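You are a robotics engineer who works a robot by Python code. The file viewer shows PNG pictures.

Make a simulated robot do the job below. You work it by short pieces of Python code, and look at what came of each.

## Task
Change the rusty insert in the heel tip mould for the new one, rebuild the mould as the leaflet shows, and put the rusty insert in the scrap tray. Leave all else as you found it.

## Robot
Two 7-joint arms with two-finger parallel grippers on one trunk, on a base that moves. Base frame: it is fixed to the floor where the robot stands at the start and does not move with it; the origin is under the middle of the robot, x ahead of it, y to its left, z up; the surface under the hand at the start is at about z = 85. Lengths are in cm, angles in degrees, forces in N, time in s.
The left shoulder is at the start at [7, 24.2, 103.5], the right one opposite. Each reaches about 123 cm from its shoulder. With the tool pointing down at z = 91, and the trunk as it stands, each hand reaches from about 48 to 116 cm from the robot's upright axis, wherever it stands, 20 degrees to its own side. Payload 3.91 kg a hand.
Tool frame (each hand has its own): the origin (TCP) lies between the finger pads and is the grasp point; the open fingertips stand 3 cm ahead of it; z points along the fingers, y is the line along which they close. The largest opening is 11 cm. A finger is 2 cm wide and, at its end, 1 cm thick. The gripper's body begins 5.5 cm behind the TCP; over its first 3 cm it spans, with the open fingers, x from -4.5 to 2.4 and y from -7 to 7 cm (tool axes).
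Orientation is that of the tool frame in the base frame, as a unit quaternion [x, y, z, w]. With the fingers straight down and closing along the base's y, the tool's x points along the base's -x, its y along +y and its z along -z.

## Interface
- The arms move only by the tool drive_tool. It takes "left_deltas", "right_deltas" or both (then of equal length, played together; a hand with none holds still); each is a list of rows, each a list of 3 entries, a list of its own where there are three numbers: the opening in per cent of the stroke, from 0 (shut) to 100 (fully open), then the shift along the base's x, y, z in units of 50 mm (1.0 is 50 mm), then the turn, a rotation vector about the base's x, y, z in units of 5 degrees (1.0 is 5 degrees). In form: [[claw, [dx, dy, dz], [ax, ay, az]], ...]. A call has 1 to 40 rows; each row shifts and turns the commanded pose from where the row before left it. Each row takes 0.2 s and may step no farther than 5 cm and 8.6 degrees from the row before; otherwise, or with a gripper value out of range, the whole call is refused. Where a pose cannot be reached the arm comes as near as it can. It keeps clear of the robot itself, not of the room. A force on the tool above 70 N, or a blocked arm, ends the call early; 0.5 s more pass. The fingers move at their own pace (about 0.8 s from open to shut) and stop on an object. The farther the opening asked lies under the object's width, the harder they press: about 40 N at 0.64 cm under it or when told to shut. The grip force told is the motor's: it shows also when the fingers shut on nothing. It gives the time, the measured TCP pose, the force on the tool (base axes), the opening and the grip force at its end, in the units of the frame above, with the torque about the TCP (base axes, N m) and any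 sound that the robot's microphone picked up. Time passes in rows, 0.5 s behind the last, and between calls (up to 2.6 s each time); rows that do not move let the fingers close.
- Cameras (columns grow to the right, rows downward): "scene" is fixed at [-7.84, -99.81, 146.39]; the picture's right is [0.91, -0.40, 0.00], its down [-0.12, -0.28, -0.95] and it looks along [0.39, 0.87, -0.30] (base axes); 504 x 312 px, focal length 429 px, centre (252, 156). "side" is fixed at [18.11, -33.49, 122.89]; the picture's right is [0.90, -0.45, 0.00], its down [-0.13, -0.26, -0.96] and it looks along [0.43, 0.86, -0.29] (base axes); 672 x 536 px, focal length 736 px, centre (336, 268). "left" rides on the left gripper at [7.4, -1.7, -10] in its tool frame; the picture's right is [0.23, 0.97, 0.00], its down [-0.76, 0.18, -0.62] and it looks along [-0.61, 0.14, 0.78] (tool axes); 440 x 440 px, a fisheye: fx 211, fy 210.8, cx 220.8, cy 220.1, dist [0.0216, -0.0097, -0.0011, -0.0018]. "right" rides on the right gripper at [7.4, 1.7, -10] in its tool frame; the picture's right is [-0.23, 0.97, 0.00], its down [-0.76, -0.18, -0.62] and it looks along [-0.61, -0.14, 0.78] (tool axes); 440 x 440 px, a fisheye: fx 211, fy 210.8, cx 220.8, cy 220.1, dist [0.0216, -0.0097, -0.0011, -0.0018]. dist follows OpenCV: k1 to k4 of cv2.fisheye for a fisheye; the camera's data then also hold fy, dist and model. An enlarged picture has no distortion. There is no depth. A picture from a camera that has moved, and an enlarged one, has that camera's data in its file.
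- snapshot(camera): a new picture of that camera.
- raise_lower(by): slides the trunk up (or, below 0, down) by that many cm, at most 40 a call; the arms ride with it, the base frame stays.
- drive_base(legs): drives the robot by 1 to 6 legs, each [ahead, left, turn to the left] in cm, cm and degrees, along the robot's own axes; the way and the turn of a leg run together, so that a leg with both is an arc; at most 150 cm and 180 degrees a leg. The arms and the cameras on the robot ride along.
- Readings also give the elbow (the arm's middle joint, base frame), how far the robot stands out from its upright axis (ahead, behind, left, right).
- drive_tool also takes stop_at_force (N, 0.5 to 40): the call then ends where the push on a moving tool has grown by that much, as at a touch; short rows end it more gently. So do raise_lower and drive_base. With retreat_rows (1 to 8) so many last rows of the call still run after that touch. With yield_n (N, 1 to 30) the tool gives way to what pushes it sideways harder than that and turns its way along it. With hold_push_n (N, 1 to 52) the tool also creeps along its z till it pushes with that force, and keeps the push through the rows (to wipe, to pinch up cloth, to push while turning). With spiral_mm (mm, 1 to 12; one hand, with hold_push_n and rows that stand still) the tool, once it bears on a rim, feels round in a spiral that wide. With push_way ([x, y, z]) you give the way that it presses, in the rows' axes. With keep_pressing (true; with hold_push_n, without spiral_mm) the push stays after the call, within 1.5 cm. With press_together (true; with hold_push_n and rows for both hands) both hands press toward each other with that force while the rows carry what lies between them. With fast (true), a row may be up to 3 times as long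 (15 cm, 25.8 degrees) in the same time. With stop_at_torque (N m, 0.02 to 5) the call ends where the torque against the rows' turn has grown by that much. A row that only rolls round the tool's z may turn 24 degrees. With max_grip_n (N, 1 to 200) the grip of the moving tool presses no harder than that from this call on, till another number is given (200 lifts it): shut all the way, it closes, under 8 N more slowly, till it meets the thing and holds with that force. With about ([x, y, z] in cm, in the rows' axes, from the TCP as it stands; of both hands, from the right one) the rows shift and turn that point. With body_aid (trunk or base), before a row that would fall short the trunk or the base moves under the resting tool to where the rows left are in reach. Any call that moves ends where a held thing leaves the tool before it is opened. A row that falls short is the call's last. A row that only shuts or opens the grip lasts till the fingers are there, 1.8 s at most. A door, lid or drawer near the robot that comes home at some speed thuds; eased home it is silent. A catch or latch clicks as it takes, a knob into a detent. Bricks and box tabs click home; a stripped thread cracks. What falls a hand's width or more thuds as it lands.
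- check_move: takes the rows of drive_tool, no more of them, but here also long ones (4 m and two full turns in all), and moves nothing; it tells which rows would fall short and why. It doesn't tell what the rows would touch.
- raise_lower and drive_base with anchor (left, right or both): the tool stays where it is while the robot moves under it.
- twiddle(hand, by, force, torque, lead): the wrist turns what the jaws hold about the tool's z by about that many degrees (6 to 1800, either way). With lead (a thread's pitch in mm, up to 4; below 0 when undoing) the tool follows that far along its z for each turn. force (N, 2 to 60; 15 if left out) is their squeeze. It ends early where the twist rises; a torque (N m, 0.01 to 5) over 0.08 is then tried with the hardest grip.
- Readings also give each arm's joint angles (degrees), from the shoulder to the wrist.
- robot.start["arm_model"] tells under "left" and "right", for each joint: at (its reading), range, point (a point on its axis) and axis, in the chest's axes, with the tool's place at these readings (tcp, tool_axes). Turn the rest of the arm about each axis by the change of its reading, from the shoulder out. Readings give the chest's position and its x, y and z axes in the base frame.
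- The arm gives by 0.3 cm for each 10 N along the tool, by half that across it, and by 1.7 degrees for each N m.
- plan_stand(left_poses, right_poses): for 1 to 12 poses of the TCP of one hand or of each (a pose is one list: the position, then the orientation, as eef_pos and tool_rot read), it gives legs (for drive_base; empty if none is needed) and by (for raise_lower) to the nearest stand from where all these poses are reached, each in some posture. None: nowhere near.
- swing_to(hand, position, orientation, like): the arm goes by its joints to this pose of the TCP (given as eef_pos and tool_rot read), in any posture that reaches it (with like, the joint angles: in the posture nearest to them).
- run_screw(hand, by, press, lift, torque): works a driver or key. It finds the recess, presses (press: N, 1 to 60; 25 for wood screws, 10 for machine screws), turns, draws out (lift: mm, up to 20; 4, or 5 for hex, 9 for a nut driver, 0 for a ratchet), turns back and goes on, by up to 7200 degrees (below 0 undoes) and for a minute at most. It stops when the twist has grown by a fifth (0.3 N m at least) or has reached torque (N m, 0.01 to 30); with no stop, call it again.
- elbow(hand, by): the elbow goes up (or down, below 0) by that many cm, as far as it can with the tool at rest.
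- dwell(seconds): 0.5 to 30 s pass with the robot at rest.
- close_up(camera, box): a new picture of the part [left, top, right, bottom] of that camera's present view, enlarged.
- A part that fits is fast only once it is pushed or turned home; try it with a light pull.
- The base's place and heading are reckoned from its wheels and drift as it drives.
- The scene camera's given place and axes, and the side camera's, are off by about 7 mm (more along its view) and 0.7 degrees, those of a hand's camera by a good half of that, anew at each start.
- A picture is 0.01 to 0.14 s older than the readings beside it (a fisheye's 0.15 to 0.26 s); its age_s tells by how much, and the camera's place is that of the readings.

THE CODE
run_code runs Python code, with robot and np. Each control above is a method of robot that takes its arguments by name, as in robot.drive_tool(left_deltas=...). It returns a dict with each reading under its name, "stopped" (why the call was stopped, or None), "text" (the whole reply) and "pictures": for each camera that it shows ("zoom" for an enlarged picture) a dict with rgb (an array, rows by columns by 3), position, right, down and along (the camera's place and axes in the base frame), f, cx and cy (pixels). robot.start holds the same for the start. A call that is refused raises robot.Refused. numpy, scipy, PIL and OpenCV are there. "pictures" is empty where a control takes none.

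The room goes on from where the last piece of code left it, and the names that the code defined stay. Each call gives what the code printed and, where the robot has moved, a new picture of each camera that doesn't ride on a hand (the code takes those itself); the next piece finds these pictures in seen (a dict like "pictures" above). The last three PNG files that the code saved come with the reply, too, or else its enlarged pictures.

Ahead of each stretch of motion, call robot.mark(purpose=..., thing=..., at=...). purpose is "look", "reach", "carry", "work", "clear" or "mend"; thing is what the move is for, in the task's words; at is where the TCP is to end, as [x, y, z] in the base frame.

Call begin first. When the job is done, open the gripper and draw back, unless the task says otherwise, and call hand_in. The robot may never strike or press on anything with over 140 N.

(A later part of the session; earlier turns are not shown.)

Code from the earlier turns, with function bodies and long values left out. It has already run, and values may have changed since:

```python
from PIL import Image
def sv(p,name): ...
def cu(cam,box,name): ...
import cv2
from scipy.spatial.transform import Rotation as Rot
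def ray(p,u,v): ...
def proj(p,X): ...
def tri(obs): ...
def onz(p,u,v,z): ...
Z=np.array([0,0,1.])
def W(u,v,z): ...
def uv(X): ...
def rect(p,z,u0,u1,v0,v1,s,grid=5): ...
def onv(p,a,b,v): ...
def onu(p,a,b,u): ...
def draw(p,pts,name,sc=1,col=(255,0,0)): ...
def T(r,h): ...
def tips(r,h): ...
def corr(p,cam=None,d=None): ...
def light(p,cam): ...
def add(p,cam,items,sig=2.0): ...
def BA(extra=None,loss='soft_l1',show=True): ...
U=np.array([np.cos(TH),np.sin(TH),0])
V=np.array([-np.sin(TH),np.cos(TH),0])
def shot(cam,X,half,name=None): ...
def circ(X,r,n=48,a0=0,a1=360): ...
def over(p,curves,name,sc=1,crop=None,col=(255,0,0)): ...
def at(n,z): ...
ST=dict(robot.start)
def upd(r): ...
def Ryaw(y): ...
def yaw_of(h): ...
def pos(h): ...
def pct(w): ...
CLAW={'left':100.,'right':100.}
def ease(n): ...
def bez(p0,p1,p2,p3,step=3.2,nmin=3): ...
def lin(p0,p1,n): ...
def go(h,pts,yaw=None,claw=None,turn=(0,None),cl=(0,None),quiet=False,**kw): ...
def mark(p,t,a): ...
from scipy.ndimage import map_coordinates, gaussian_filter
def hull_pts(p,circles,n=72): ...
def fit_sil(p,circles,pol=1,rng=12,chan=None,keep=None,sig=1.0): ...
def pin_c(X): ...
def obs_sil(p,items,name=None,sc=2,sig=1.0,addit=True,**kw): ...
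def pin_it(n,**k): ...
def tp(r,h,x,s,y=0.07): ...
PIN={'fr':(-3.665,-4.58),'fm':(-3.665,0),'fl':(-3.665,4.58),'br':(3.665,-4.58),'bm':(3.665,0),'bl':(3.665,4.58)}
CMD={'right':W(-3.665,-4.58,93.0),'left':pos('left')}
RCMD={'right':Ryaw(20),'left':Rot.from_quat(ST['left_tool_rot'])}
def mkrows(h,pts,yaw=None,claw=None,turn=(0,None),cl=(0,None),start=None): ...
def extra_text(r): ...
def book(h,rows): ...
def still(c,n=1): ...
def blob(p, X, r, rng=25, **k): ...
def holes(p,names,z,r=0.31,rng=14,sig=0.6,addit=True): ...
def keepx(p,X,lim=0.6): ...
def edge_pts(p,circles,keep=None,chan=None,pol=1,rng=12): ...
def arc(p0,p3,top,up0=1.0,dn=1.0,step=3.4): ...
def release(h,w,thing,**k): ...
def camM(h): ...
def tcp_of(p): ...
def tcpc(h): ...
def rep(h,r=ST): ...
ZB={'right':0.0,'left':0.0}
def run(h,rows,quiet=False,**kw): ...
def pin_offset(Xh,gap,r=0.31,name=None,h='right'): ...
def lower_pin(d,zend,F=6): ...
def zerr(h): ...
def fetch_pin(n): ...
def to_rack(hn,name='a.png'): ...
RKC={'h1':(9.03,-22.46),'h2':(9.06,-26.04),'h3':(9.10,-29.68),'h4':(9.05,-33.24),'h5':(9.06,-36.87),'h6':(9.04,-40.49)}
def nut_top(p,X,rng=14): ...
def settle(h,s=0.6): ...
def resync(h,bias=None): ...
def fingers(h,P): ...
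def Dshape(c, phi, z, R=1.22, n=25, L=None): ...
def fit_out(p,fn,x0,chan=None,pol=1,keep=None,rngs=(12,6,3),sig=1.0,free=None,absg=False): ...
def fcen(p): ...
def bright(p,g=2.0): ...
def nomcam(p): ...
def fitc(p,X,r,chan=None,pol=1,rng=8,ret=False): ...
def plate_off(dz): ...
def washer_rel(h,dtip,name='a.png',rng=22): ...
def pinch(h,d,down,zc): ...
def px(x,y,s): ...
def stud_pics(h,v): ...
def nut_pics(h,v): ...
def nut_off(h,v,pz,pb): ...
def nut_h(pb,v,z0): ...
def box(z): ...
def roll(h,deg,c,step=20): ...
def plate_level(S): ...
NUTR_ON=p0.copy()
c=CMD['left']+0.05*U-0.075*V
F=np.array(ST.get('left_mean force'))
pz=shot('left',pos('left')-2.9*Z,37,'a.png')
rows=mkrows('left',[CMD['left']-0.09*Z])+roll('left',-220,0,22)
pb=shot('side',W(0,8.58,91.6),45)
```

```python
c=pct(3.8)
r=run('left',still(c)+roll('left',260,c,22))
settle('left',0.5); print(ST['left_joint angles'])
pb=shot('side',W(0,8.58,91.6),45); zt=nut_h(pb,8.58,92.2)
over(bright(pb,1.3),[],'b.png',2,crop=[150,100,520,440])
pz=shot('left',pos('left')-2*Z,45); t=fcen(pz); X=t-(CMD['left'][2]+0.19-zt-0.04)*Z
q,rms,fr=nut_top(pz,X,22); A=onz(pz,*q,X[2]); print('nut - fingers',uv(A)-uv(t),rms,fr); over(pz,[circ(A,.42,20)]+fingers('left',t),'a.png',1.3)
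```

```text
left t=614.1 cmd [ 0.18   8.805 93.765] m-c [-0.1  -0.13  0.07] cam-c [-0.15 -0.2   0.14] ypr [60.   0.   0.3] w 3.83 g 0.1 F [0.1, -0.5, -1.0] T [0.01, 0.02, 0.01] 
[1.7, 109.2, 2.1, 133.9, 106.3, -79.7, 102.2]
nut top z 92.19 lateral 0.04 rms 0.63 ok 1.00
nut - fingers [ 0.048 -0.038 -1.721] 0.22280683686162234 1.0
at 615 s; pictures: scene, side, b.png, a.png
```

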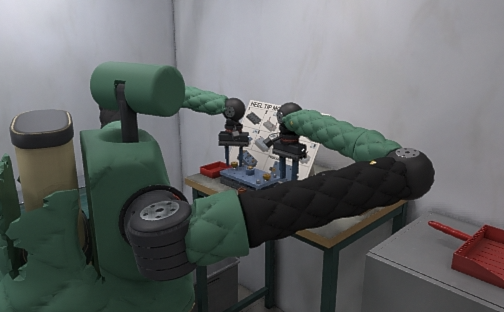

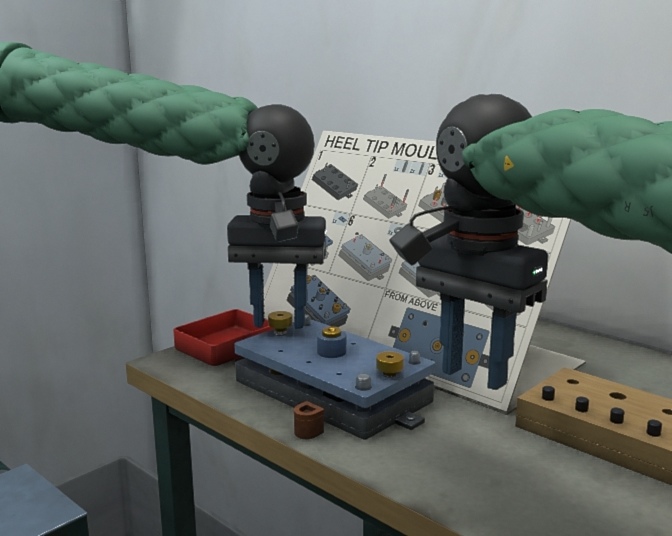

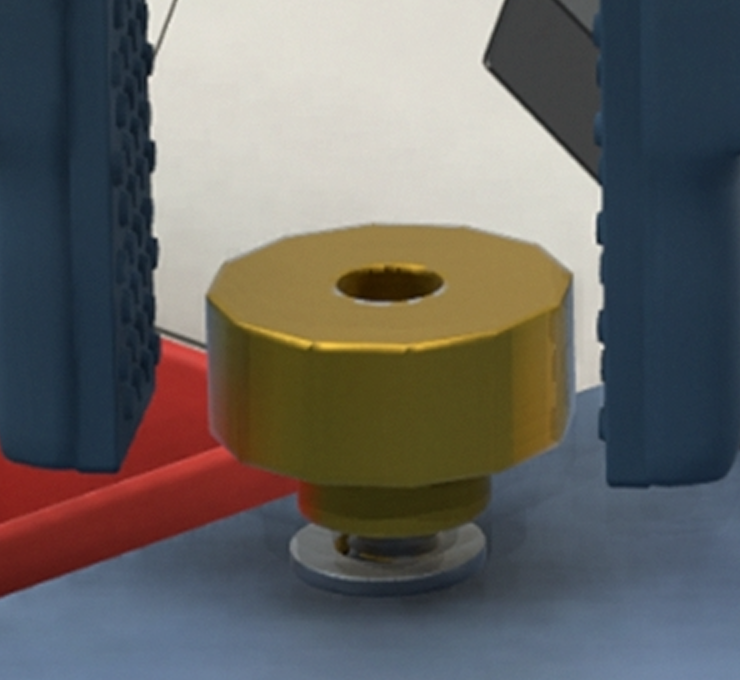

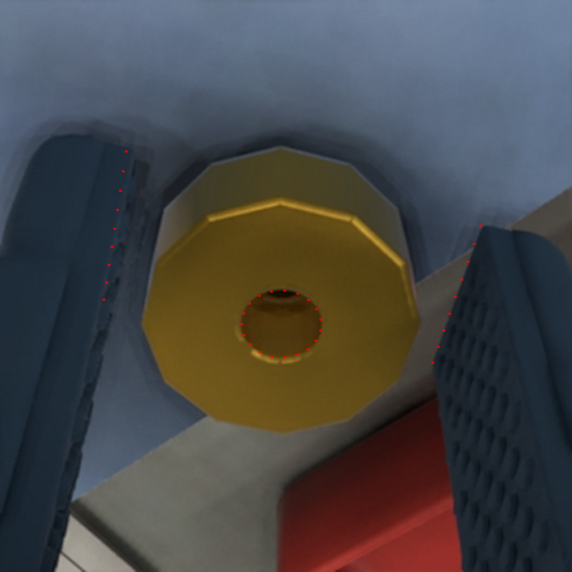

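```python
c=pct(3.8)
for i in range(3):
    s=(0.07*U-0.04*V) if i==0 else np.zeros(3)
    rows=mkrows('left',[CMD['left']+s-0.085*Z],claw=pct(3.3))+still(0)+roll('left',-260,0,22)
    r=run('left',rows,stop_at_torque=0.3)
    if r.get('stopped'): break
    run('left',still(c)+roll('left',260,c,22),quiet=True)
settle('left',0.5); print(ST['left_joint angles'])
pb=shot('side',W(0,8.58,91.6),45); zt=nut_h(pb,8.58,91.9)
over(bright(pb,1.3),[],'b.png',2,crop=[150,100,520,440])
S=shot('side',W(0,0,89.5),120,'a.png'); plate_level(S)
```

```text
left t=618.6 cmd [ 0.25   8.765 93.68 ] m-c [-0.16 -0.05  0.16] cam-c [-0.22 -0.14  0.07] ypr [159.5   0.1   0. ] w 2.73 g 23.0 F [7.1, 0.0, 0.7] T [-0.03, 0.0, 0.03] 
left t=625.9 cmd [ 0.25   8.765 93.595] m-c [-0.03  0.01  0.1 ] cam-c [-0.21 -0.12  0.05] ypr [160.   -0.3   0.1] w 2.74 g 21.0 F [6.0, 0.1, -0.9] T [0.02, -0.02, 0.0] 
left t=634.5 cmd [ 0.25   8.765 93.51 ] m-c [-0.16 -0.07  0.23] cam-c [-0.2  -0.13  0.07] ypr [160.2   0.    0. ] w 2.72 g 22.6 F [7.5, 3.9, -0.2] T [0.02, -0.06, 0.02] 
[2.1, 117.9, -2.5, 134.1, 110.2, -70.8, 99.8]
nut top z 91.92 lateral 0.04 rms 0.65 ok 1.00
fr px [ 0.6 -0.3] dz 0.011 rms 0.16
fm px [ 0.8 -0.4] dz 0.018 rms 0.12
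fl px [ 0.8 -0.4] dz 0.02 rms 0.22
br px [18.1  7.1] dz -0.314 rms 0.39
at 639 s; pictures: scene, side, b.png, a.png
```

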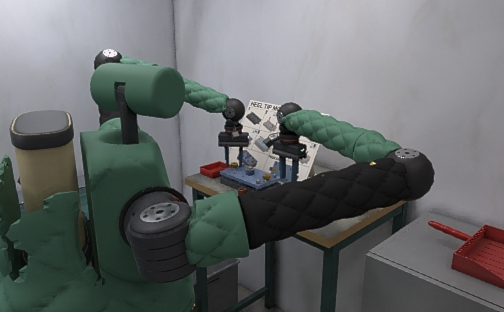

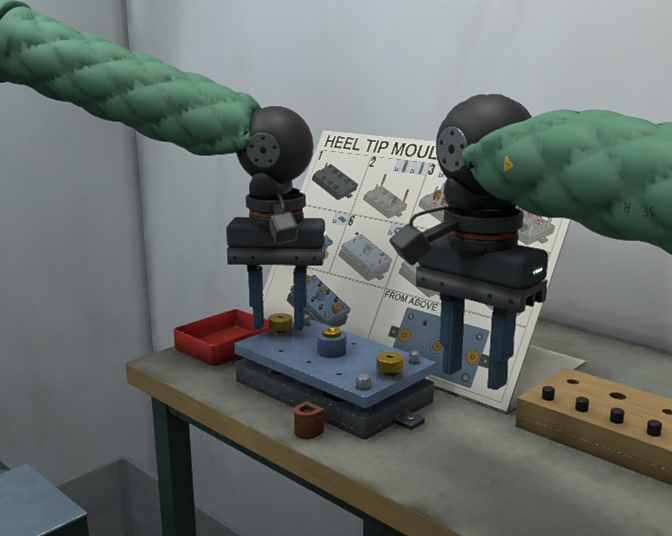

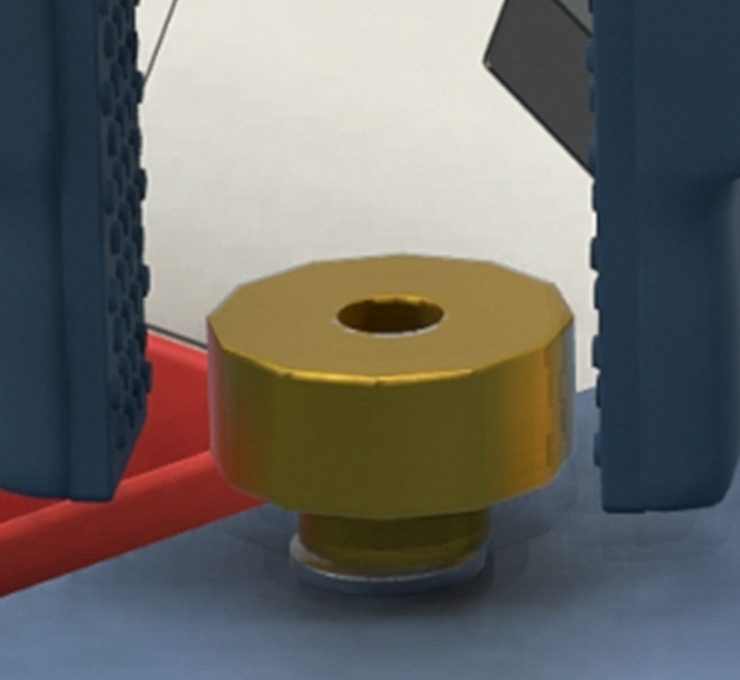

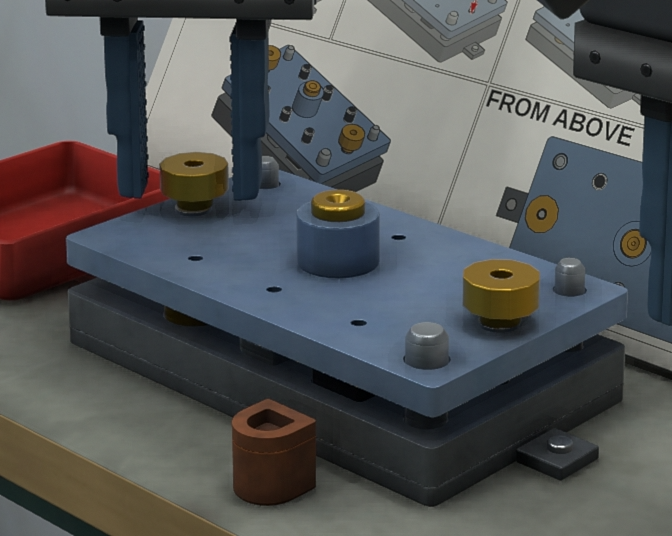

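```python
c=pct(3.8)
rows=mkrows('left',[CMD['left']+0.05*U-0.085*Z],claw=pct(3.3))+still(0)+roll('left',-250,0,21)
r=run('left',rows,stop_at_torque=0.3)
if not r.get('stopped'):
    run('left',still(c)+roll('left',270,c,22.5),quiet=True)
    settle('left',0.5)
    pb=shot('side',W(0,8.58,91.6),45); zt=nut_h(pb,8.58,91.85)
    run('left',still(0),max_grip_n=200)
    y0=yaw_of('left')[0]
    r=run('left',roll('left',-200,0,6),stop_at_torque=0.5); print(r['text'][-250:]); print('turned',y0-yaw_of('left')[0])
settle('left',0.5); rep('left')
pb=shot('side',W(0,8.58,91.6),45)
over(bright(pb,1.3),[],'b.png',2,crop=[150,100,520,440])
S=shot('side',W(0,0,89.5),120,'a.png'); plate_level(S)
```

```text
left t=642.1 cmd [ 0.3    8.765 93.425] m-c [-0.13 -0.14  0.12] cam-c [-0.26 -0.17  0.02] ypr [170.   -0.2   0.1] w 2.72 g 22.4 F [1.1, 3.7, 0.1] T [0.04, 0.03, 0.05] 
nut top z 91.84 lateral 0.04 rms 0.46 ok 1.00
left t=646.9 cmd [ 0.3    8.765 93.425] m-c [-0.24 -0.12  0.09] cam-c [-0.27 -0.3   0.23] ypr [80.1 -0.   0. ] w 2.69 g 39.9 F [4.0, -2.3, 0.4] T [-0.04, -0.02, -0.02] 
left t=655.7 cmd [ 0.3    8.765 93.425] m-c [-0.05 -0.18  0.13] cam-c [-0.23 -0.06  0.09] ypr [-108.7    0.1    0. ] w 2.69 g 39.9 F [-0.2, 0.7, 0.4] T [0.1, -0.04, -0.19] STOP: stopped in row 33 (left hand): the torque grew by the amount asked; the commanded pose is now the measured one
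27.0, 87.1, 38.5]
chest position: [0.81, 0.52, 103.27]
chest axes: [[1.0, -0.0003, -0.0075], [0.0003, 1.0, -0.0045], [0.0075, 0.0045, 1.0]]
stopped in row 33 (left hand): the torque grew by the amount asked; the commanded pose is now the measured one
turned 188.82819409997666
left t=656.2 cmd [ 0.3    8.765 93.425] m-c [-0.05 -0.18  0.13] cam-c [-0.28 -0.13  0.2 ] ypr [-108.3    0.1    0.1] w 2.69 g 39.7 F [-1.1, -0.1, 0.6] T [0.06, -0.03, -0.13] 
fr px [ 0.6 -0.3] dz 0.012 rms 0.15
fm px [ 0.8 -0.2] dz 0.01 rms 0.15
fl px [ 0.8 -0.2] dz 0.009 rms 0.18
br px [18.   7.1] dz -0.313 rms 0.39
at 656 s; pictures: scene, side, b.png, a.png
```

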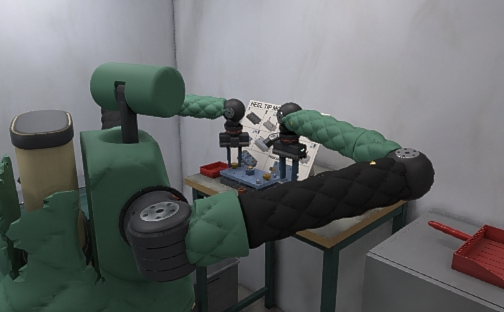

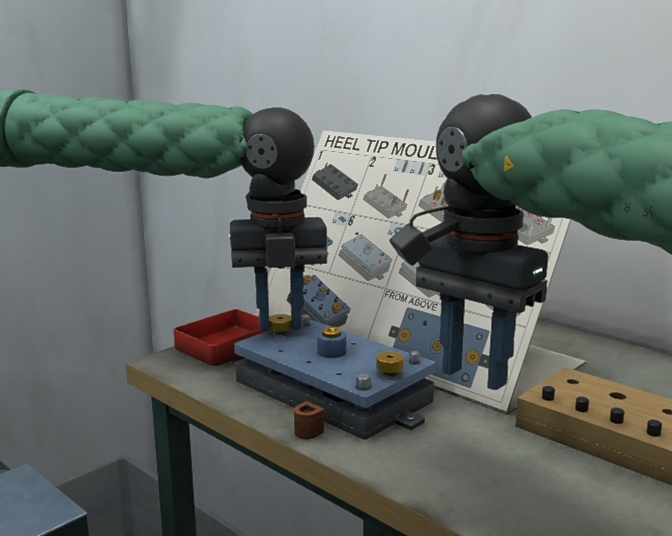

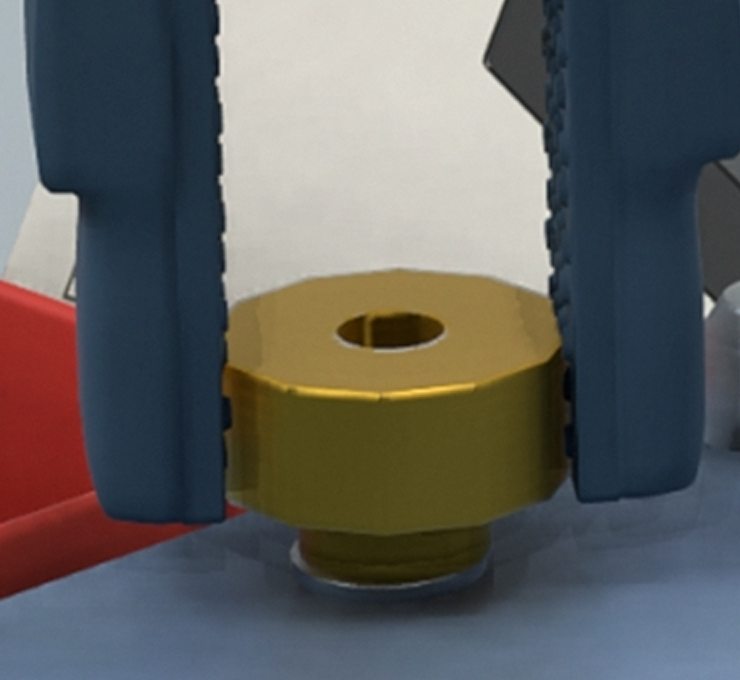

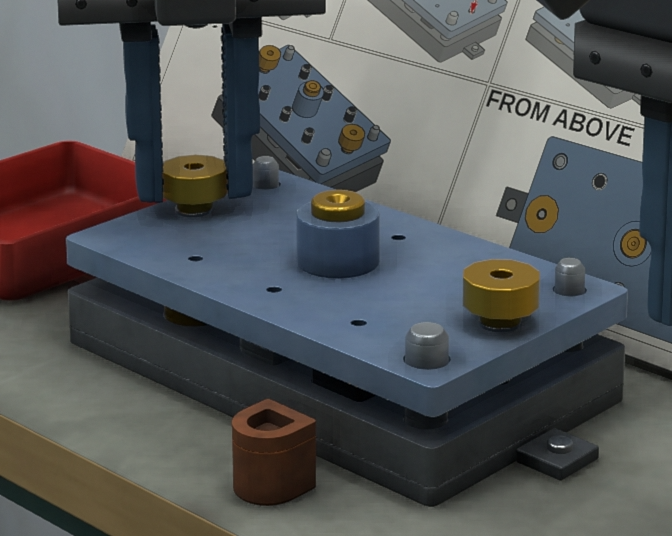

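```python
resync('left',(-0.12,-0.12,0.15)); CLAW['left']=0.
release('left',3.8,'left nut')
tgt=W(-4,23.5,98.0); mark('clear','left nut',tgt); p0=CMD['left']
pts=[p0+0.6*Z,p0+1.7*Z]+bez(p0+1.7*Z,p0+5*Z,tgt-4*V,tgt,1.2); print(len(pts))
rows=mkrows('left',pts,yaw=20,turn=(1,None)); print(np.max([np.linalg.norm(w[2])*5 for w in rows]), np.sum([w[2][2]*5 for w in rows]))
ck=robot.check_move(left_deltas=rows)['text']; print(ck); assert 'every row' in ck
run('left',rows)
tgt=NUTR_ON+0.05*Z; mark('reach','right nut',tgt); p0=CMD['right']
go('right',bez(p0,p0+4*V+0.5*Z,tgt+5.5*Z,tgt+1.7*Z,2.2)+[tgt+0.6*Z,tgt],yaw=50,turn=(0,-2))
settle('right',0.6); rep('right'); print(ST['right_joint angles'])
pz=shot('right',pos('right')-2*Z,45); t=fcen(pz); X=t-(93.5-91.85)*Z
q,rms,fr=nut_top(pz,X,22); A=onz(pz,*q,X[2]); dn=(A-t)*[1,1,0]; print('nut - fingers',uv(A)-uv(t),rms,fr); over(pz,[circ(A,.42,20)]+fingers('right',t),'a.png',1.3)
pb=shot('side',W(0,8.58,90.8),56,'b.png'); nut_h(pb,8.58,91.8)
```

```text
17
8.01520888019833 128.24327644825502
every row is in reach
left t=660.6 cmd [-4.  23.5 98. ] m-c [-0.19  0.03  0.1 ] cam-c [-0.11  0.01  0.05] ypr [20.4  0.3 -0.1] w 3.81 g 0.0 F [-0.3, 0.2, -0.5] T [-0.03, 0.01, 0.0] 
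right t=662.9 cmd [-0.017 -8.484 93.55 ] m-c [ 0.38 -0.2  -0.06] cam-c [ 0.53 -0.19 -0.15] ypr [50.1 -0.   0.2] w 3.94 g 0.0 F [0.2, -0.2, -0.4] T [0.05, -0.03, -0.02] 
right t=663.5 cmd [-0.017 -8.484 93.55 ] m-c [ 0.36 -0.16 -0.02] cam-c [ 0.51 -0.14 -0.11] ypr [50.1 -0.1  0.2] w 3.94 g 0.1 F [0.4, 0.0, -0.4] T [0.03, 0.0, 0.02] 
[96.3, 0.7, -85.3, 100.8, -83.1, 92.9, -129.6]
nut - fingers [-0.179 -0.015 -1.65 ] 0.21549748183636996 1.0
nut top z 91.78 lateral 0.03 rms 0.57 ok 0.99
at 663 s; pictures: scene, side, a.png, b.png
```

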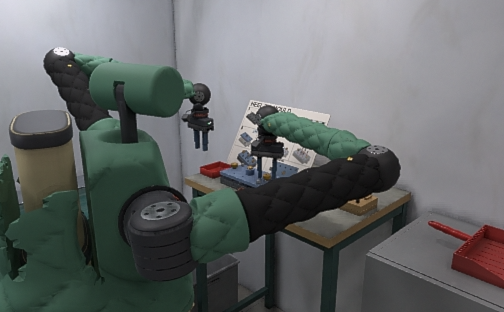

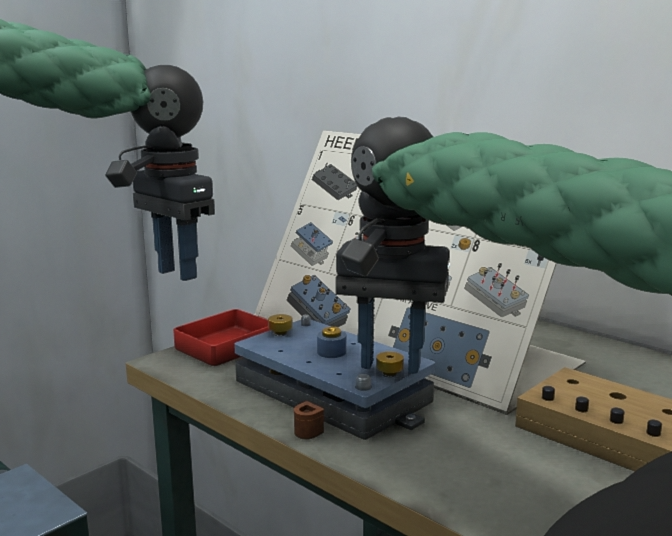

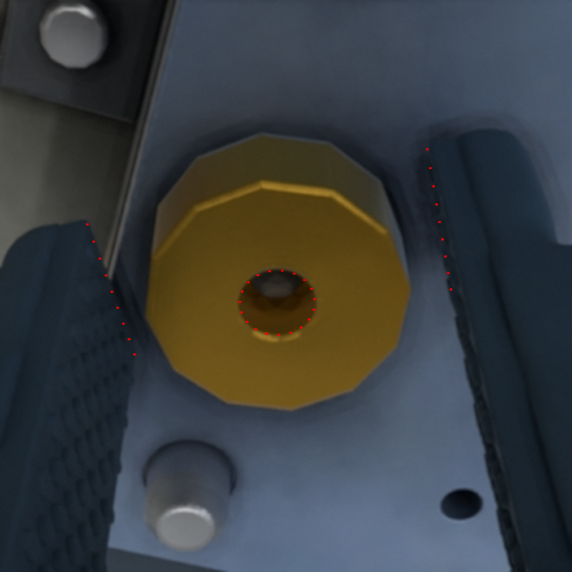

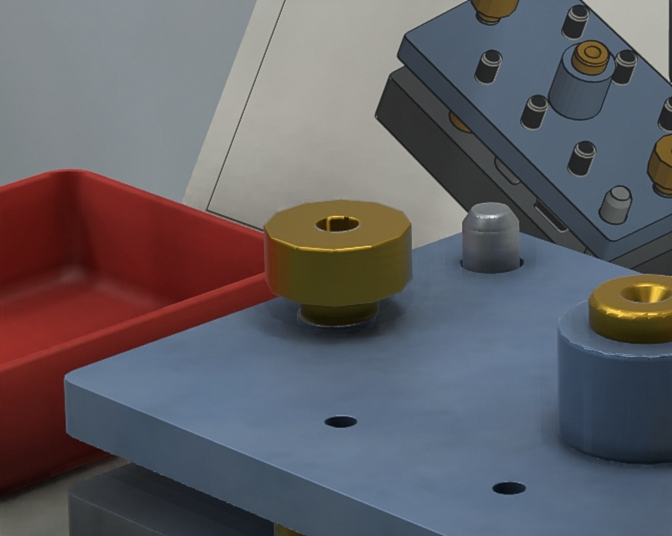

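```python
mark('work','tighten the right nut',CMD['right']+dn)
run('right',mkrows('right',[CMD['right']+dn],claw=pct(3.4))+still(0),max_grip_n=200)
y0=yaw_of('right')[0]; keep=CMD['right'].copy()
r=run('right',roll('right',-200,0,5),stop_at_torque=0.5); print('turned',y0-yaw_of('right')[0])
settle('right',0.5); rep('right'); extra_text(r)
S=shot('side',W(0,0,89.5),120,'a.png'); plate_level(S)
pb=shot('side',W(0,-8.58,90.8),56,'b.png'); nut_h(pb,-8.58,91.8)
```

```text
right t=664.1 cmd [-0.196 -8.499 93.55 ] m-c [ 0.42 -0.07  0.04] cam-c [ 0.6  -0.07 -0.01] ypr [50.7 -0.1  0.4] w 2.86 g 40.4 F [3.6, 5.4, 0.4] T [0.07, -0.03, 0.01] 
right t=673.1 cmd [-0.196 -8.499 93.55 ] m-c [ 0.28 -0.12 -0.16] cam-c [ 0.24 -0.06 -0.05] ypr [-141.3    0.1   -0. ] w 2.7 g 40.3 F [0.8, -1.9, 0.8] T [0.02, -0.03, -0.12] STOP: stopped in row 39 (right hand): the torque grew by the amount asked; the commanded pose is now the measured one
turned 192.02554204357406
right t=673.6 cmd [-0.196 -8.499 93.55 ] m-c [ 0.28 -0.12 -0.16] cam-c [ 0.25 -0.06 -0.05] ypr [-141.2    0.1   -0. ] w 2.7 g 39.9 F [1.1, -2.3, 0.9] T [0.03, -0.02, -0.1] 
  >> stopped in row 39 (right hand): the torque grew by the amount asked; the commanded pose is now the measured one
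fr px [0.7 0.1] dz -0.002 rms 0.11
fm px [ 0.9 -0.2] dz 0.008 rms 0.14
fl px [ 0.9 -0.4] dz 0.018 rms 0.21
br px [ 5. -2.] dz 0.086 rms 0.66
nut top z 91.78 lateral 0.03 rms 0.54 ok 1.00
at 674 s; pictures: scene, side, a.png, b.png
```

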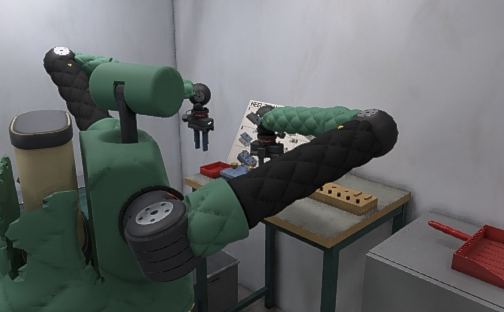

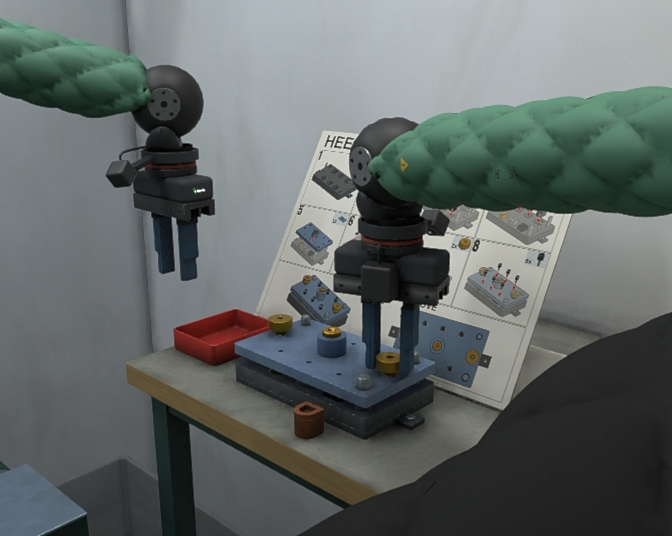

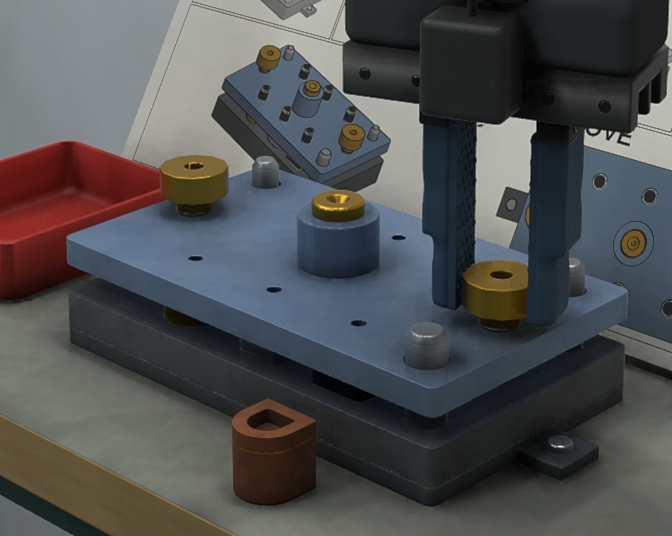

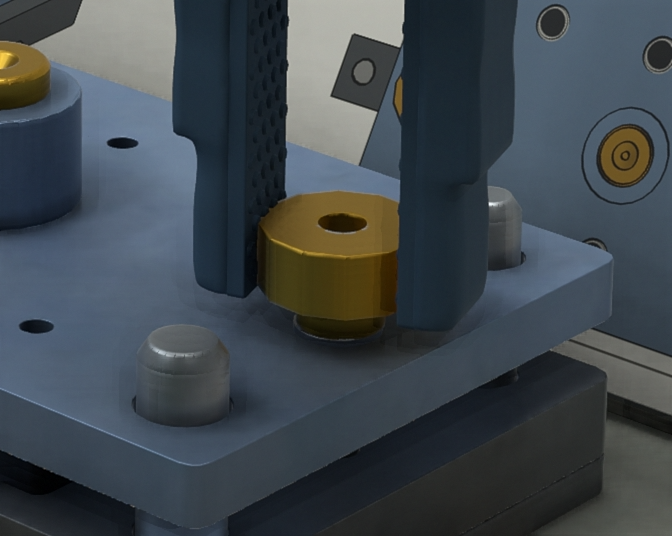

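```python
resync('right',(0.12,0.0,0.0)); CLAW['right']=0.
release('right',3.8,'right nut')
tgt=W(*RKC['h6'],91.5); mark('reach','pin in the rack',tgt); p0=CMD['right']
pts=[p0+0.6*Z,p0+1.7*Z]+bez(p0+1.7*Z,p0+6*Z-6*V,tgt+7*Z-4*U,tgt+2.2*Z,2.0)+[tgt+0.8*Z,tgt]; print(len(pts))
rows=mkrows('right',pts,yaw=20,claw=pct(2.6),turn=(1,21),cl=(3,10)); print(np.max([np.linalg.norm(w[2])*5 for w in rows]), np.sum([w[2][2]*5 for w in rows]))
# clearance of hand and camera to the leaflet along the way
R_=RCMD['right']; worst=99
for q,w in zip(pts,rows):
    R_=Rot.from_rotvec(5*np.array(w[2]),degrees=True)*R_
    for k in ([10,3,-9],[10,0,-9],[2.4,7,-5.5],[2.4,-7,-5.5],[-4.5,7,-5.5],[-4.5,-7,-5.5]):
        a_=uv(q+R_.apply(k))
        if a_[1]>-19: worst=min(worst,9.2+(a_[2]-85)*0.53-a_[0])
print('leaflet clearance',worst)
ck=robot.check_move(right_deltas=rows)['text']; print(ck); assert 'every row' in ck and worst>2
run('right',rows)
def pin_rel(name='a.png'):
    settle('right',0.6)
    pz=shot('right',pos('right')-2.5*Z,37); t=fcen(pz); Xp=t-2.05*Z
    sh,off,rms,fr,Q=fit_sil(pz,pin_c(Xp),rng=30); A=onz(pz,*(proj(pz,Xp)+sh),Xp[2]); d=(A-t)*[1,1,0]
    print('pin - fingers',np.array([d@U,d@V]),'off %.1f rms %.2f ok %.2f'%(off,rms,fr)); over(pz,[circ(A,.52,20)]+fingers('right',t),name,1)
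    return d,(rms<1.0 and fr>0.7 and np.linalg.norm(d)<0.55)
d,good=pin_rel(); rep('right')
ps=shot('scene',pos('right')-3*Z,14,'c.png')
```

```text
23
8.061140083272969 161.22279557191266
leaflet clearance 8.439959688617861
every row is in reach
right t=679.3 cmd [  9.04 -40.49  91.5 ] m-c [ 0.33 -0.04  0.06] cam-c [ 0.4   0.06 -0.06] ypr [20.3  0.2 -0.1] w 2.58 g 0.0 F [0.2, 0.6, 0.2] T [-0.01, 0.01, -0.01] 
pin - fingers [-0.052  0.021] off 1.2 rms 0.86 ok 0.81
right t=679.9 cmd [  9.04 -40.49  91.5 ] m-c [ 0.34 -0.02  0.09] cam-c [ 0.4   0.08 -0.02] ypr [20.2  0.1 -0.1] w 2.58 g 0.0 F [1.2, 0.0, -0.5] T [0.03, 0.02, 0.0]
at 680 s; pictures: scene, side, a.png, c.png
```

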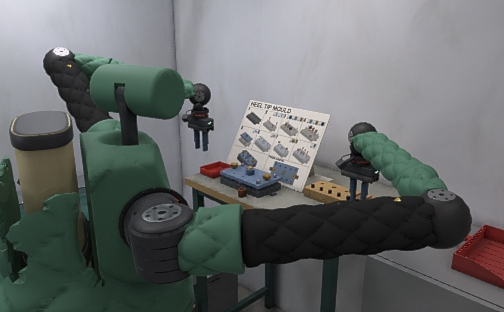

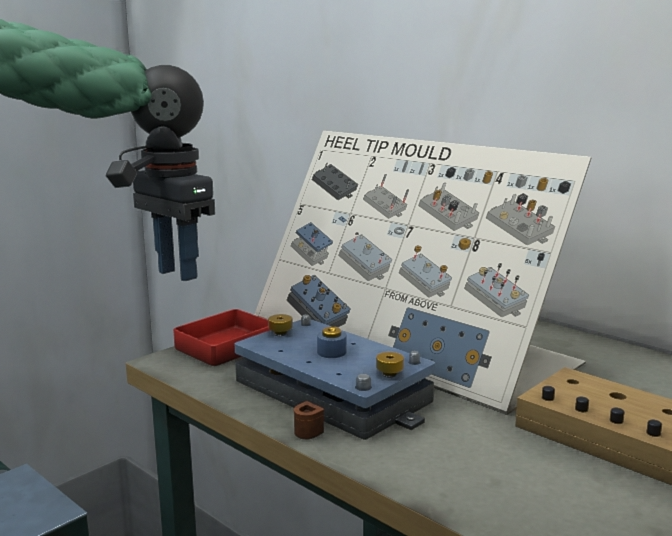

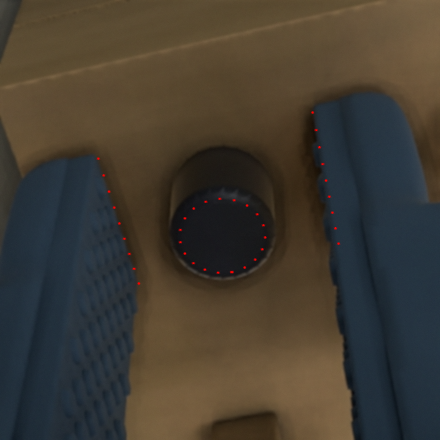

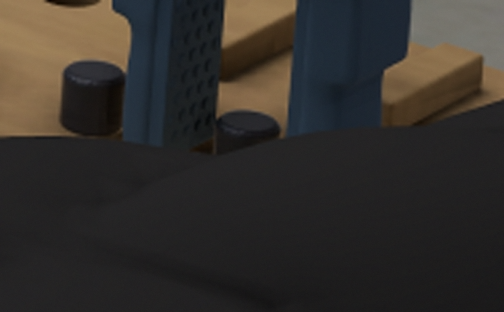

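```python
S=shot('side',W(0,0,89.8),70); HP={}
for n in('fr','fm','fl','bm'):
    q1,r1,f1=fitc(S,W(*PIN[n],89.8),.31,rng=8); HP[n]=onz(S,*q1,89.8); print(n,uv(HP[n])[:2]-PIN[n],r1,f1)
e=np.mean([uv(HP[n])[:2]-PIN[n] for n in HP],0)
for n in('br','bl'): HP[n]=W(*(np.array(PIN[n])+e),89.8)
def fit_col(p,circles,keep=None,rng=12):
    im=gaussian_filter(np.asarray(p['rgb']).astype(float),(1,1,0)); gy,gx=np.gradient(im,axis=(0,1)); Q,N=hull_pts(p,circles)
    if keep is not None: m=keep(Q,N); Q=Q[m];N=N[m]
    def sc(sh):
        c=[Q[:,1]+sh[1],Q[:,0]+sh[0]]
        e=np.stack([map_coordinates(gx[...,k],c,order=1)*N[:,0]+map_coordinates(gy[...,k],c,order=1)*N[:,1] for k in range(3)],1)
        return np.sqrt(np.linalg.norm(e,axis=1)).mean()
    G=[(sc((a_,b_)),a_,b_) for a_ in range(-rng,rng+1) for b_ in range(-rng,rng+1)]; _,a0,b0=max(G)
    G=[(sc((a_,b_)),a_,b_) for a_ in a0+np.arange(-1,1.1,.25) for b_ in b0+np.arange(-1,1.1,.25)]; s,a0,b0=max(G)
    return np.array([a0,b0]),s,Q+[a0,b0]
def shank_c(X): return [(X-1.55*Z,.25),(X-2.58*Z,.25),(X-2.75*Z,.15)]
def pin_off2(n):
    settle('right',0.7)
    pz=shot('right',pos('right')-3.6*Z,37); pb=shot('side',HP[n]+1.2*Z,45); t=fcen(pz); Xp=t-2.05*Z
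    sh,off,r1,f1,Q1=fit_sil(pz,pin_c(Xp),keep=keepx(pz,Xp),rng=20); qh=proj(pz,Xp)+sh; A=onz(pz,*qh,Xp[2])
    sh,s2,Q2=fit_col(pb,shank_c(A),keep=lambda Q,N:N[:,1]>-0.5,rng=18); qs=proj(pb,A)+sh
    Xp,e1=tri([(pz,*qh),(pb,*qs)])
    gap=Xp[2]-2.75-89.8
    sh,off,r3,f3,Q3=fit_sil(pz,[(HP[n]+0.15*U+0.05*V,.31)],rng=22,keep=(lambda Q,N:N[:,1]<0.2)); hh=proj(pz,HP[n]+0.15*U+0.05*V)+sh
    Xh,e2=tri([(pz,*hh),(pb,*proj(pb,HP[n]))]); d=Xh-Xp; gap=-d[2]-2.75
    print('  pin',uv(Xp),e1,'hole',uv(Xh),e2,'fits %.2f %.2f | %.2f | %.2f %.2f'%(r1,f1,s2,r3,f3),'hole-pin %.3f %.3f gap %.2f'%(d@U,d@V,gap))
    A_=bright(pz,1.3)['rgb'].astype('uint8').copy(); B_=bright(pb,1.3)['rgb'].astype('uint8').copy()
    for im,QQ in((A_,np.vstack([Q1,Q3])),(B_,np.vstack([Q2,proj(pb,circ(HP[n],.31,16))]))):
        for q in QQ[::2]: cv2.circle(im,(int(q[0]*16),int(q[1]*16)),8,(255,0,0),-1,cv2.LINE_AA,4)
    img=np.hstack([A_[60:380,80:380],B_[110:430,180:500]]); Image.fromarray(cv2.resize(img,None,fx=1.5,fy=1.5,interpolation=cv2.INTER_CUBIC)).save('a.png')
    good=max(r1,r3)<0.8 and min(f1,f3)>0.7 and abs(e1[0]-e2[0])<0.05 and np.hypot(d@U,d@V)<0.5 and 0.1<gap<1.2
    return d*[1,1,0],gap,good
def grip_pin(d):
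    run('right',(mkrows('right',[CMD['right']+d],claw=pct(2.2)) if np.linalg.norm(d)>0.08 else [])+still(0),max_grip_n=20)
    assert 1.0<ST['right_width']<1.35
OFF_M=-0.18*U+0.08*V
def to_plate(n):
    tgt=W(*PIN[n],95.45)+OFF_M; mark('carry','pin into the top plate',tgt-2.4*Z)
    pts=arc(CMD['right'],tgt,99.2,up0=2.4,dn=0,step=3.0)
    for q in pts:
        a_=uv(q)
        if (np.hypot(a_[0],a_[1]+8.58)<2.4 and a_[2]-4.85<92.3) or (np.hypot(a_[0],a_[1])<2.3 and a_[2]-4.85<92.9): raise Exception('low')
    go('right',pts,yaw=20)
grip_pin(d); to_plate('bl'); d,gap,good=pin_off2('bl'); print(good)
```

```text
fr [-0.021 -0.074] 0.17262349864217366 1.0
fm [-0.008 -0.065] 0.14356484643048284 1.0
fl [ 0.009 -0.055] 0.22028539311572393 1.0
bm [ 0.008 -0.115] 0.1478738513851441 1.0
right t=681.4 cmd [  9.04 -40.49  91.5 ] m-c [0.33 0.01 0.09] cam-c [ 0.46 -0.01 -0.02] ypr [20.2  0.3 -0.1] w 1.16 g 16.5 F [1.5, 0.2, 1.8] T [-0.01, -0.03, 0.0] 
right t=685.7 cmd [ 3.485  4.66  95.45 ] m-c [ 0.05 -0.02  0.05] cam-c [ 0.16 -0.1  -0.07] ypr [20.3  0.2  0.1] w 1.16 g 19.8 F [0.4, 1.0, 0.9] T [0.0, 0.0, -0.02] 
  pin [ 3.393  4.538 93.432] [0.02, 0.02] hole [ 3.79   4.573 89.764] [0.04, 0.04] fits 0.30 1.00 | 2.95 | 0.43 0.85 hole-pin 0.397 0.035 gap 0.92
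True
at 686 s; pictures: scene, side, a.png
```

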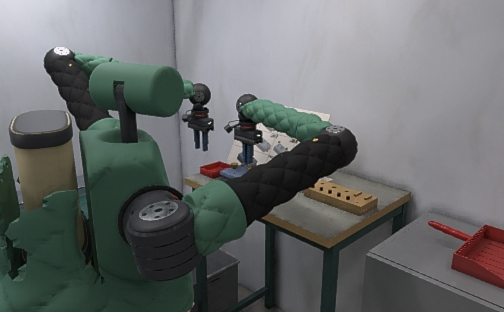

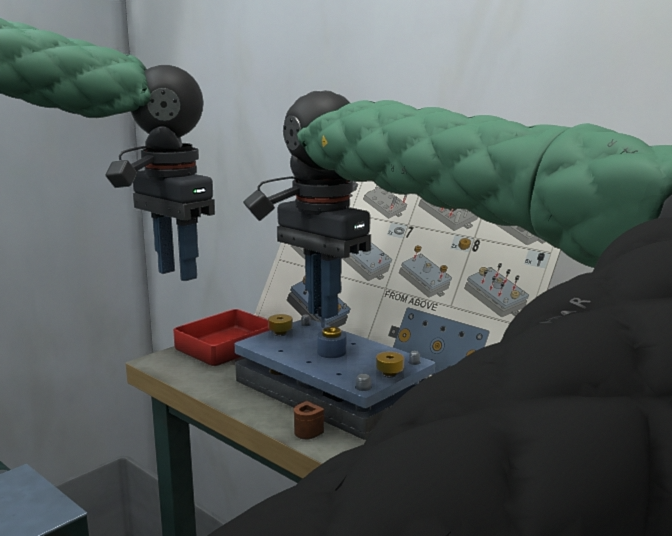

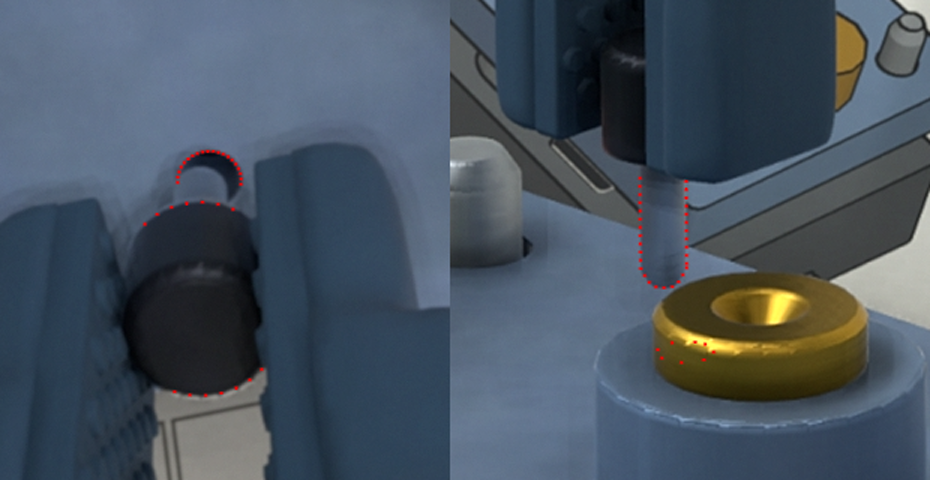

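```python
go('right',[CMD['right']+d*0.95-0.1*Z])
d,gap,good=pin_off2('bl'); print(good)
```

```text
right t=686.9 cmd [ 3.862  4.693 95.35 ] m-c [ 0.01 -0.1   0.01] cam-c [ 0.14 -0.04  0.06] ypr [20.3  0.2  0. ] w 1.16 g 20.5 F [-0.2, 0.8, -0.4] T [-0.01, 0.02, 0.0] 
  pin [ 3.891  4.572 93.36 ] [0.04, 0.04] hole [ 3.885  4.634 89.73 ] [0.07, 0.07] fits 0.32 1.00 | 2.86 | 0.20 1.00 hole-pin -0.006 0.062 gap 0.88
True
at 688 s; pictures: scene, side, a.png
```

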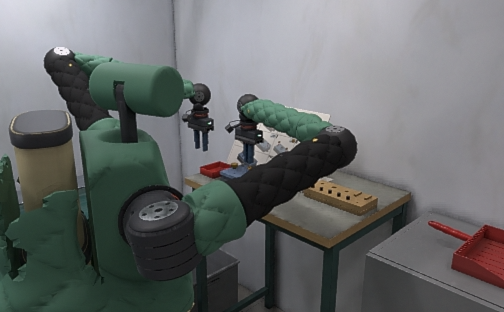

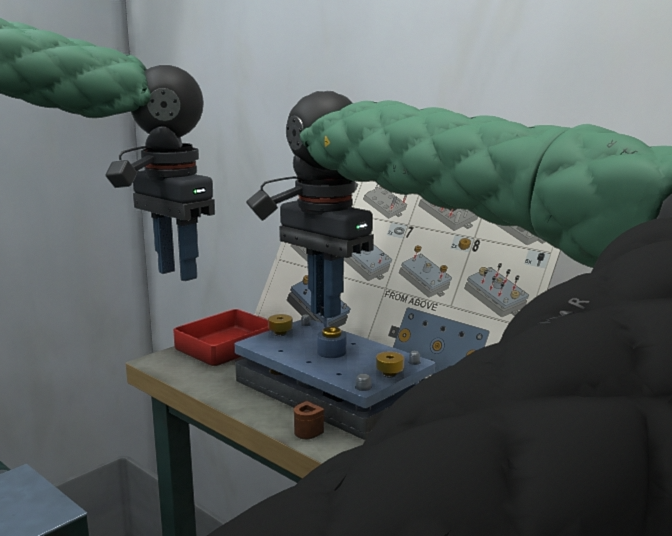

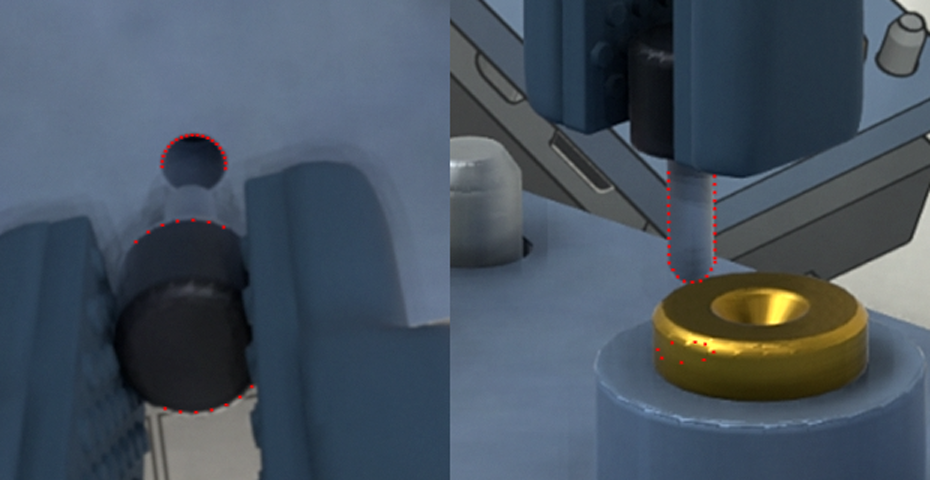

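```python
ZB['right']=0.02
def insert_pin(d,gap):
    c=CMD['right']+d; D=gap+1.58; z_seat=c[2]-D
    r=go('right',[c-k*Z for k in(.15,gap*.6+.1,gap+.15,gap+.6,gap+1.1,D-.1,D+.15,D+.3)],stop_at_force=8)
    left=CMD['right'][2]-z_seat; print('  above seat %.2f'%left); return left<0.3
ok=insert_pin(d*0.8,gap)
pz=shot('right',pos('right')-2.5*Z,37,'a.png'); pb=shot('side',HP['bl']+1.2*Z,45,'b.png')
```

```text
right t=689.4 cmd [ 3.857  4.743 92.59 ] m-c [ 0.24 -0.14  0.29] cam-c [0.32 0.09 0.29] ypr [20.2  0.2  0. ] w 1.16 g 19.7 F [-0.2, -1.3, 8.5] T [0.0, 0.04, 0.0] 
  above seat -0.30
at 689 s; pictures: scene, side, a.png, b.png
```

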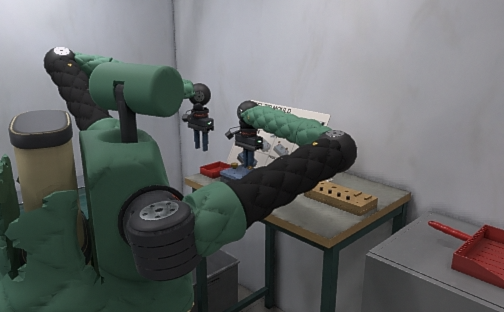

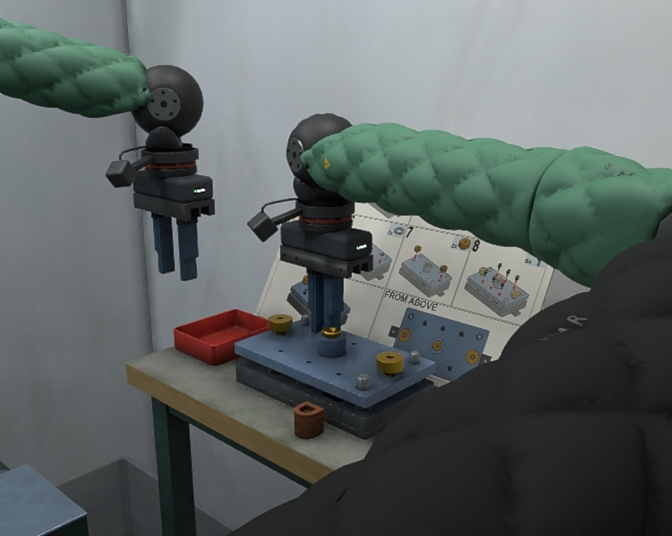

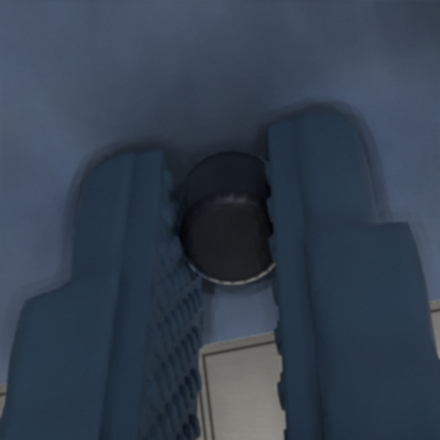

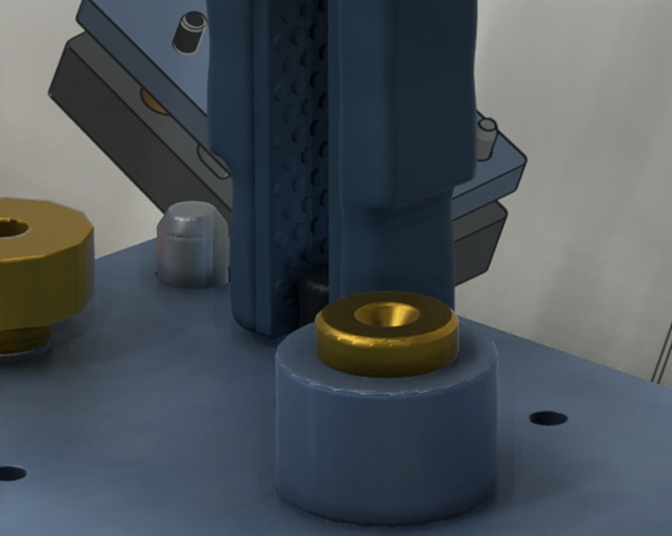

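```python
def let_go_pin():
    mark('clear','pin in the top plate',CMD['right'])
    F=ST['right_wrist_force'][2]; up=max(0.0,min(0.3,F*0.03))
    run('right',mkrows('right',[CMD['right']+up*Z],claw=pct(2.6))+still(pct(2.6),2),quiet=True)
def from_rack(hn):
    tgt=W(*RKC[hn],91.5)-0.07*U; mark('reach','pin in the rack',tgt)
    go('right',arc(CMD['right'],tgt,97.8,up0=2.4,dn=2.2,step=3.2),yaw=20)
    d,good=pin_rel('c.png'); assert good
    grip_pin(d)
def insert_pin(d,gap):
    c=CMD['right']+d; D=gap+1.58; z_seat=c[2]-D
    r=go('right',[c-k*Z for k in(.15,gap*.6+.1,gap+.15,gap+.6,gap+1.1,D-.1,D+.1,D+.2)],stop_at_force=9)
    left=CMD['right'][2]-z_seat; print('  above seat %.2f'%left); return left<0.3
def place_pin(n):
    to_plate(n); d,gap,good=pin_off2(n)
    if good and np.linalg.norm(d)>0.13:
        go('right',[CMD['right']+d*0.9-0.08*Z]); d,gap,good=pin_off2(n)
    if not good: print('not sure'); return False
    return insert_pin(d*0.85,gap)
OFF_M=0.08*U+0.10*V
let_go_pin(); from_rack('h5'); ok=place_pin('bm'); print(ok)
pb=shot('side',W(0,0,90.5),70,'b.png')
```

```text
right t=694.4 cmd [  8.99 -36.87  91.5 ] m-c [ 0.25  0.12 -0.03] cam-c [ 0.42  0.25 -0.12] ypr [20.2  0.4  0. ] w 2.57 g 0.0 F [-0.1, -0.5, 0.0] T [-0.01, -0.01, 0.0] 
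pin - fingers [-0.036 -0.06 ] off 1.1 rms 0.85 ok 0.81
right t=696.2 cmd [  8.99 -36.87  91.5 ] m-c [0.16 0.04 0.12] cam-c [0.43 0.08 0.19] ypr [20.2  0.3  0.1] w 1.15 g 18.4 F [0.8, -1.5, 0.8] T [-0.04, -0.01, 0.01] 
right t=699.9 cmd [ 3.745  0.1   95.45 ] m-c [ 0.13 -0.11  0.03] cam-c [ 0.15 -0.07 -0.16] ypr [20.1  0.4 -0. ] w 1.15 g 18.9 F [0.4, 0.6, -0.6] T [-0.01, -0.02, 0.02] 
  pin [ 3.709 -0.06  93.338] [0.06, 0.06] hole [ 3.758  0.006 89.724] [0.04, 0.04] fits 0.50 1.00 | 4.94 | 0.28 1.00 hole-pin 0.049 0.065 gap 0.86
right t=702.5 cmd [ 3.787  0.156 92.806] m-c [ 0.15 -0.01  0.34] cam-c [0.35 0.07 0.18] ypr [20.2  0.2  0.1] w 1.15 g 18.3 F [0.9, -2.3, 4.6] T [-0.06, 0.0, 0.0] 
  above seat -0.20
True
at 703 s; pictures: scene, side, c.png, a.png, b.png
```

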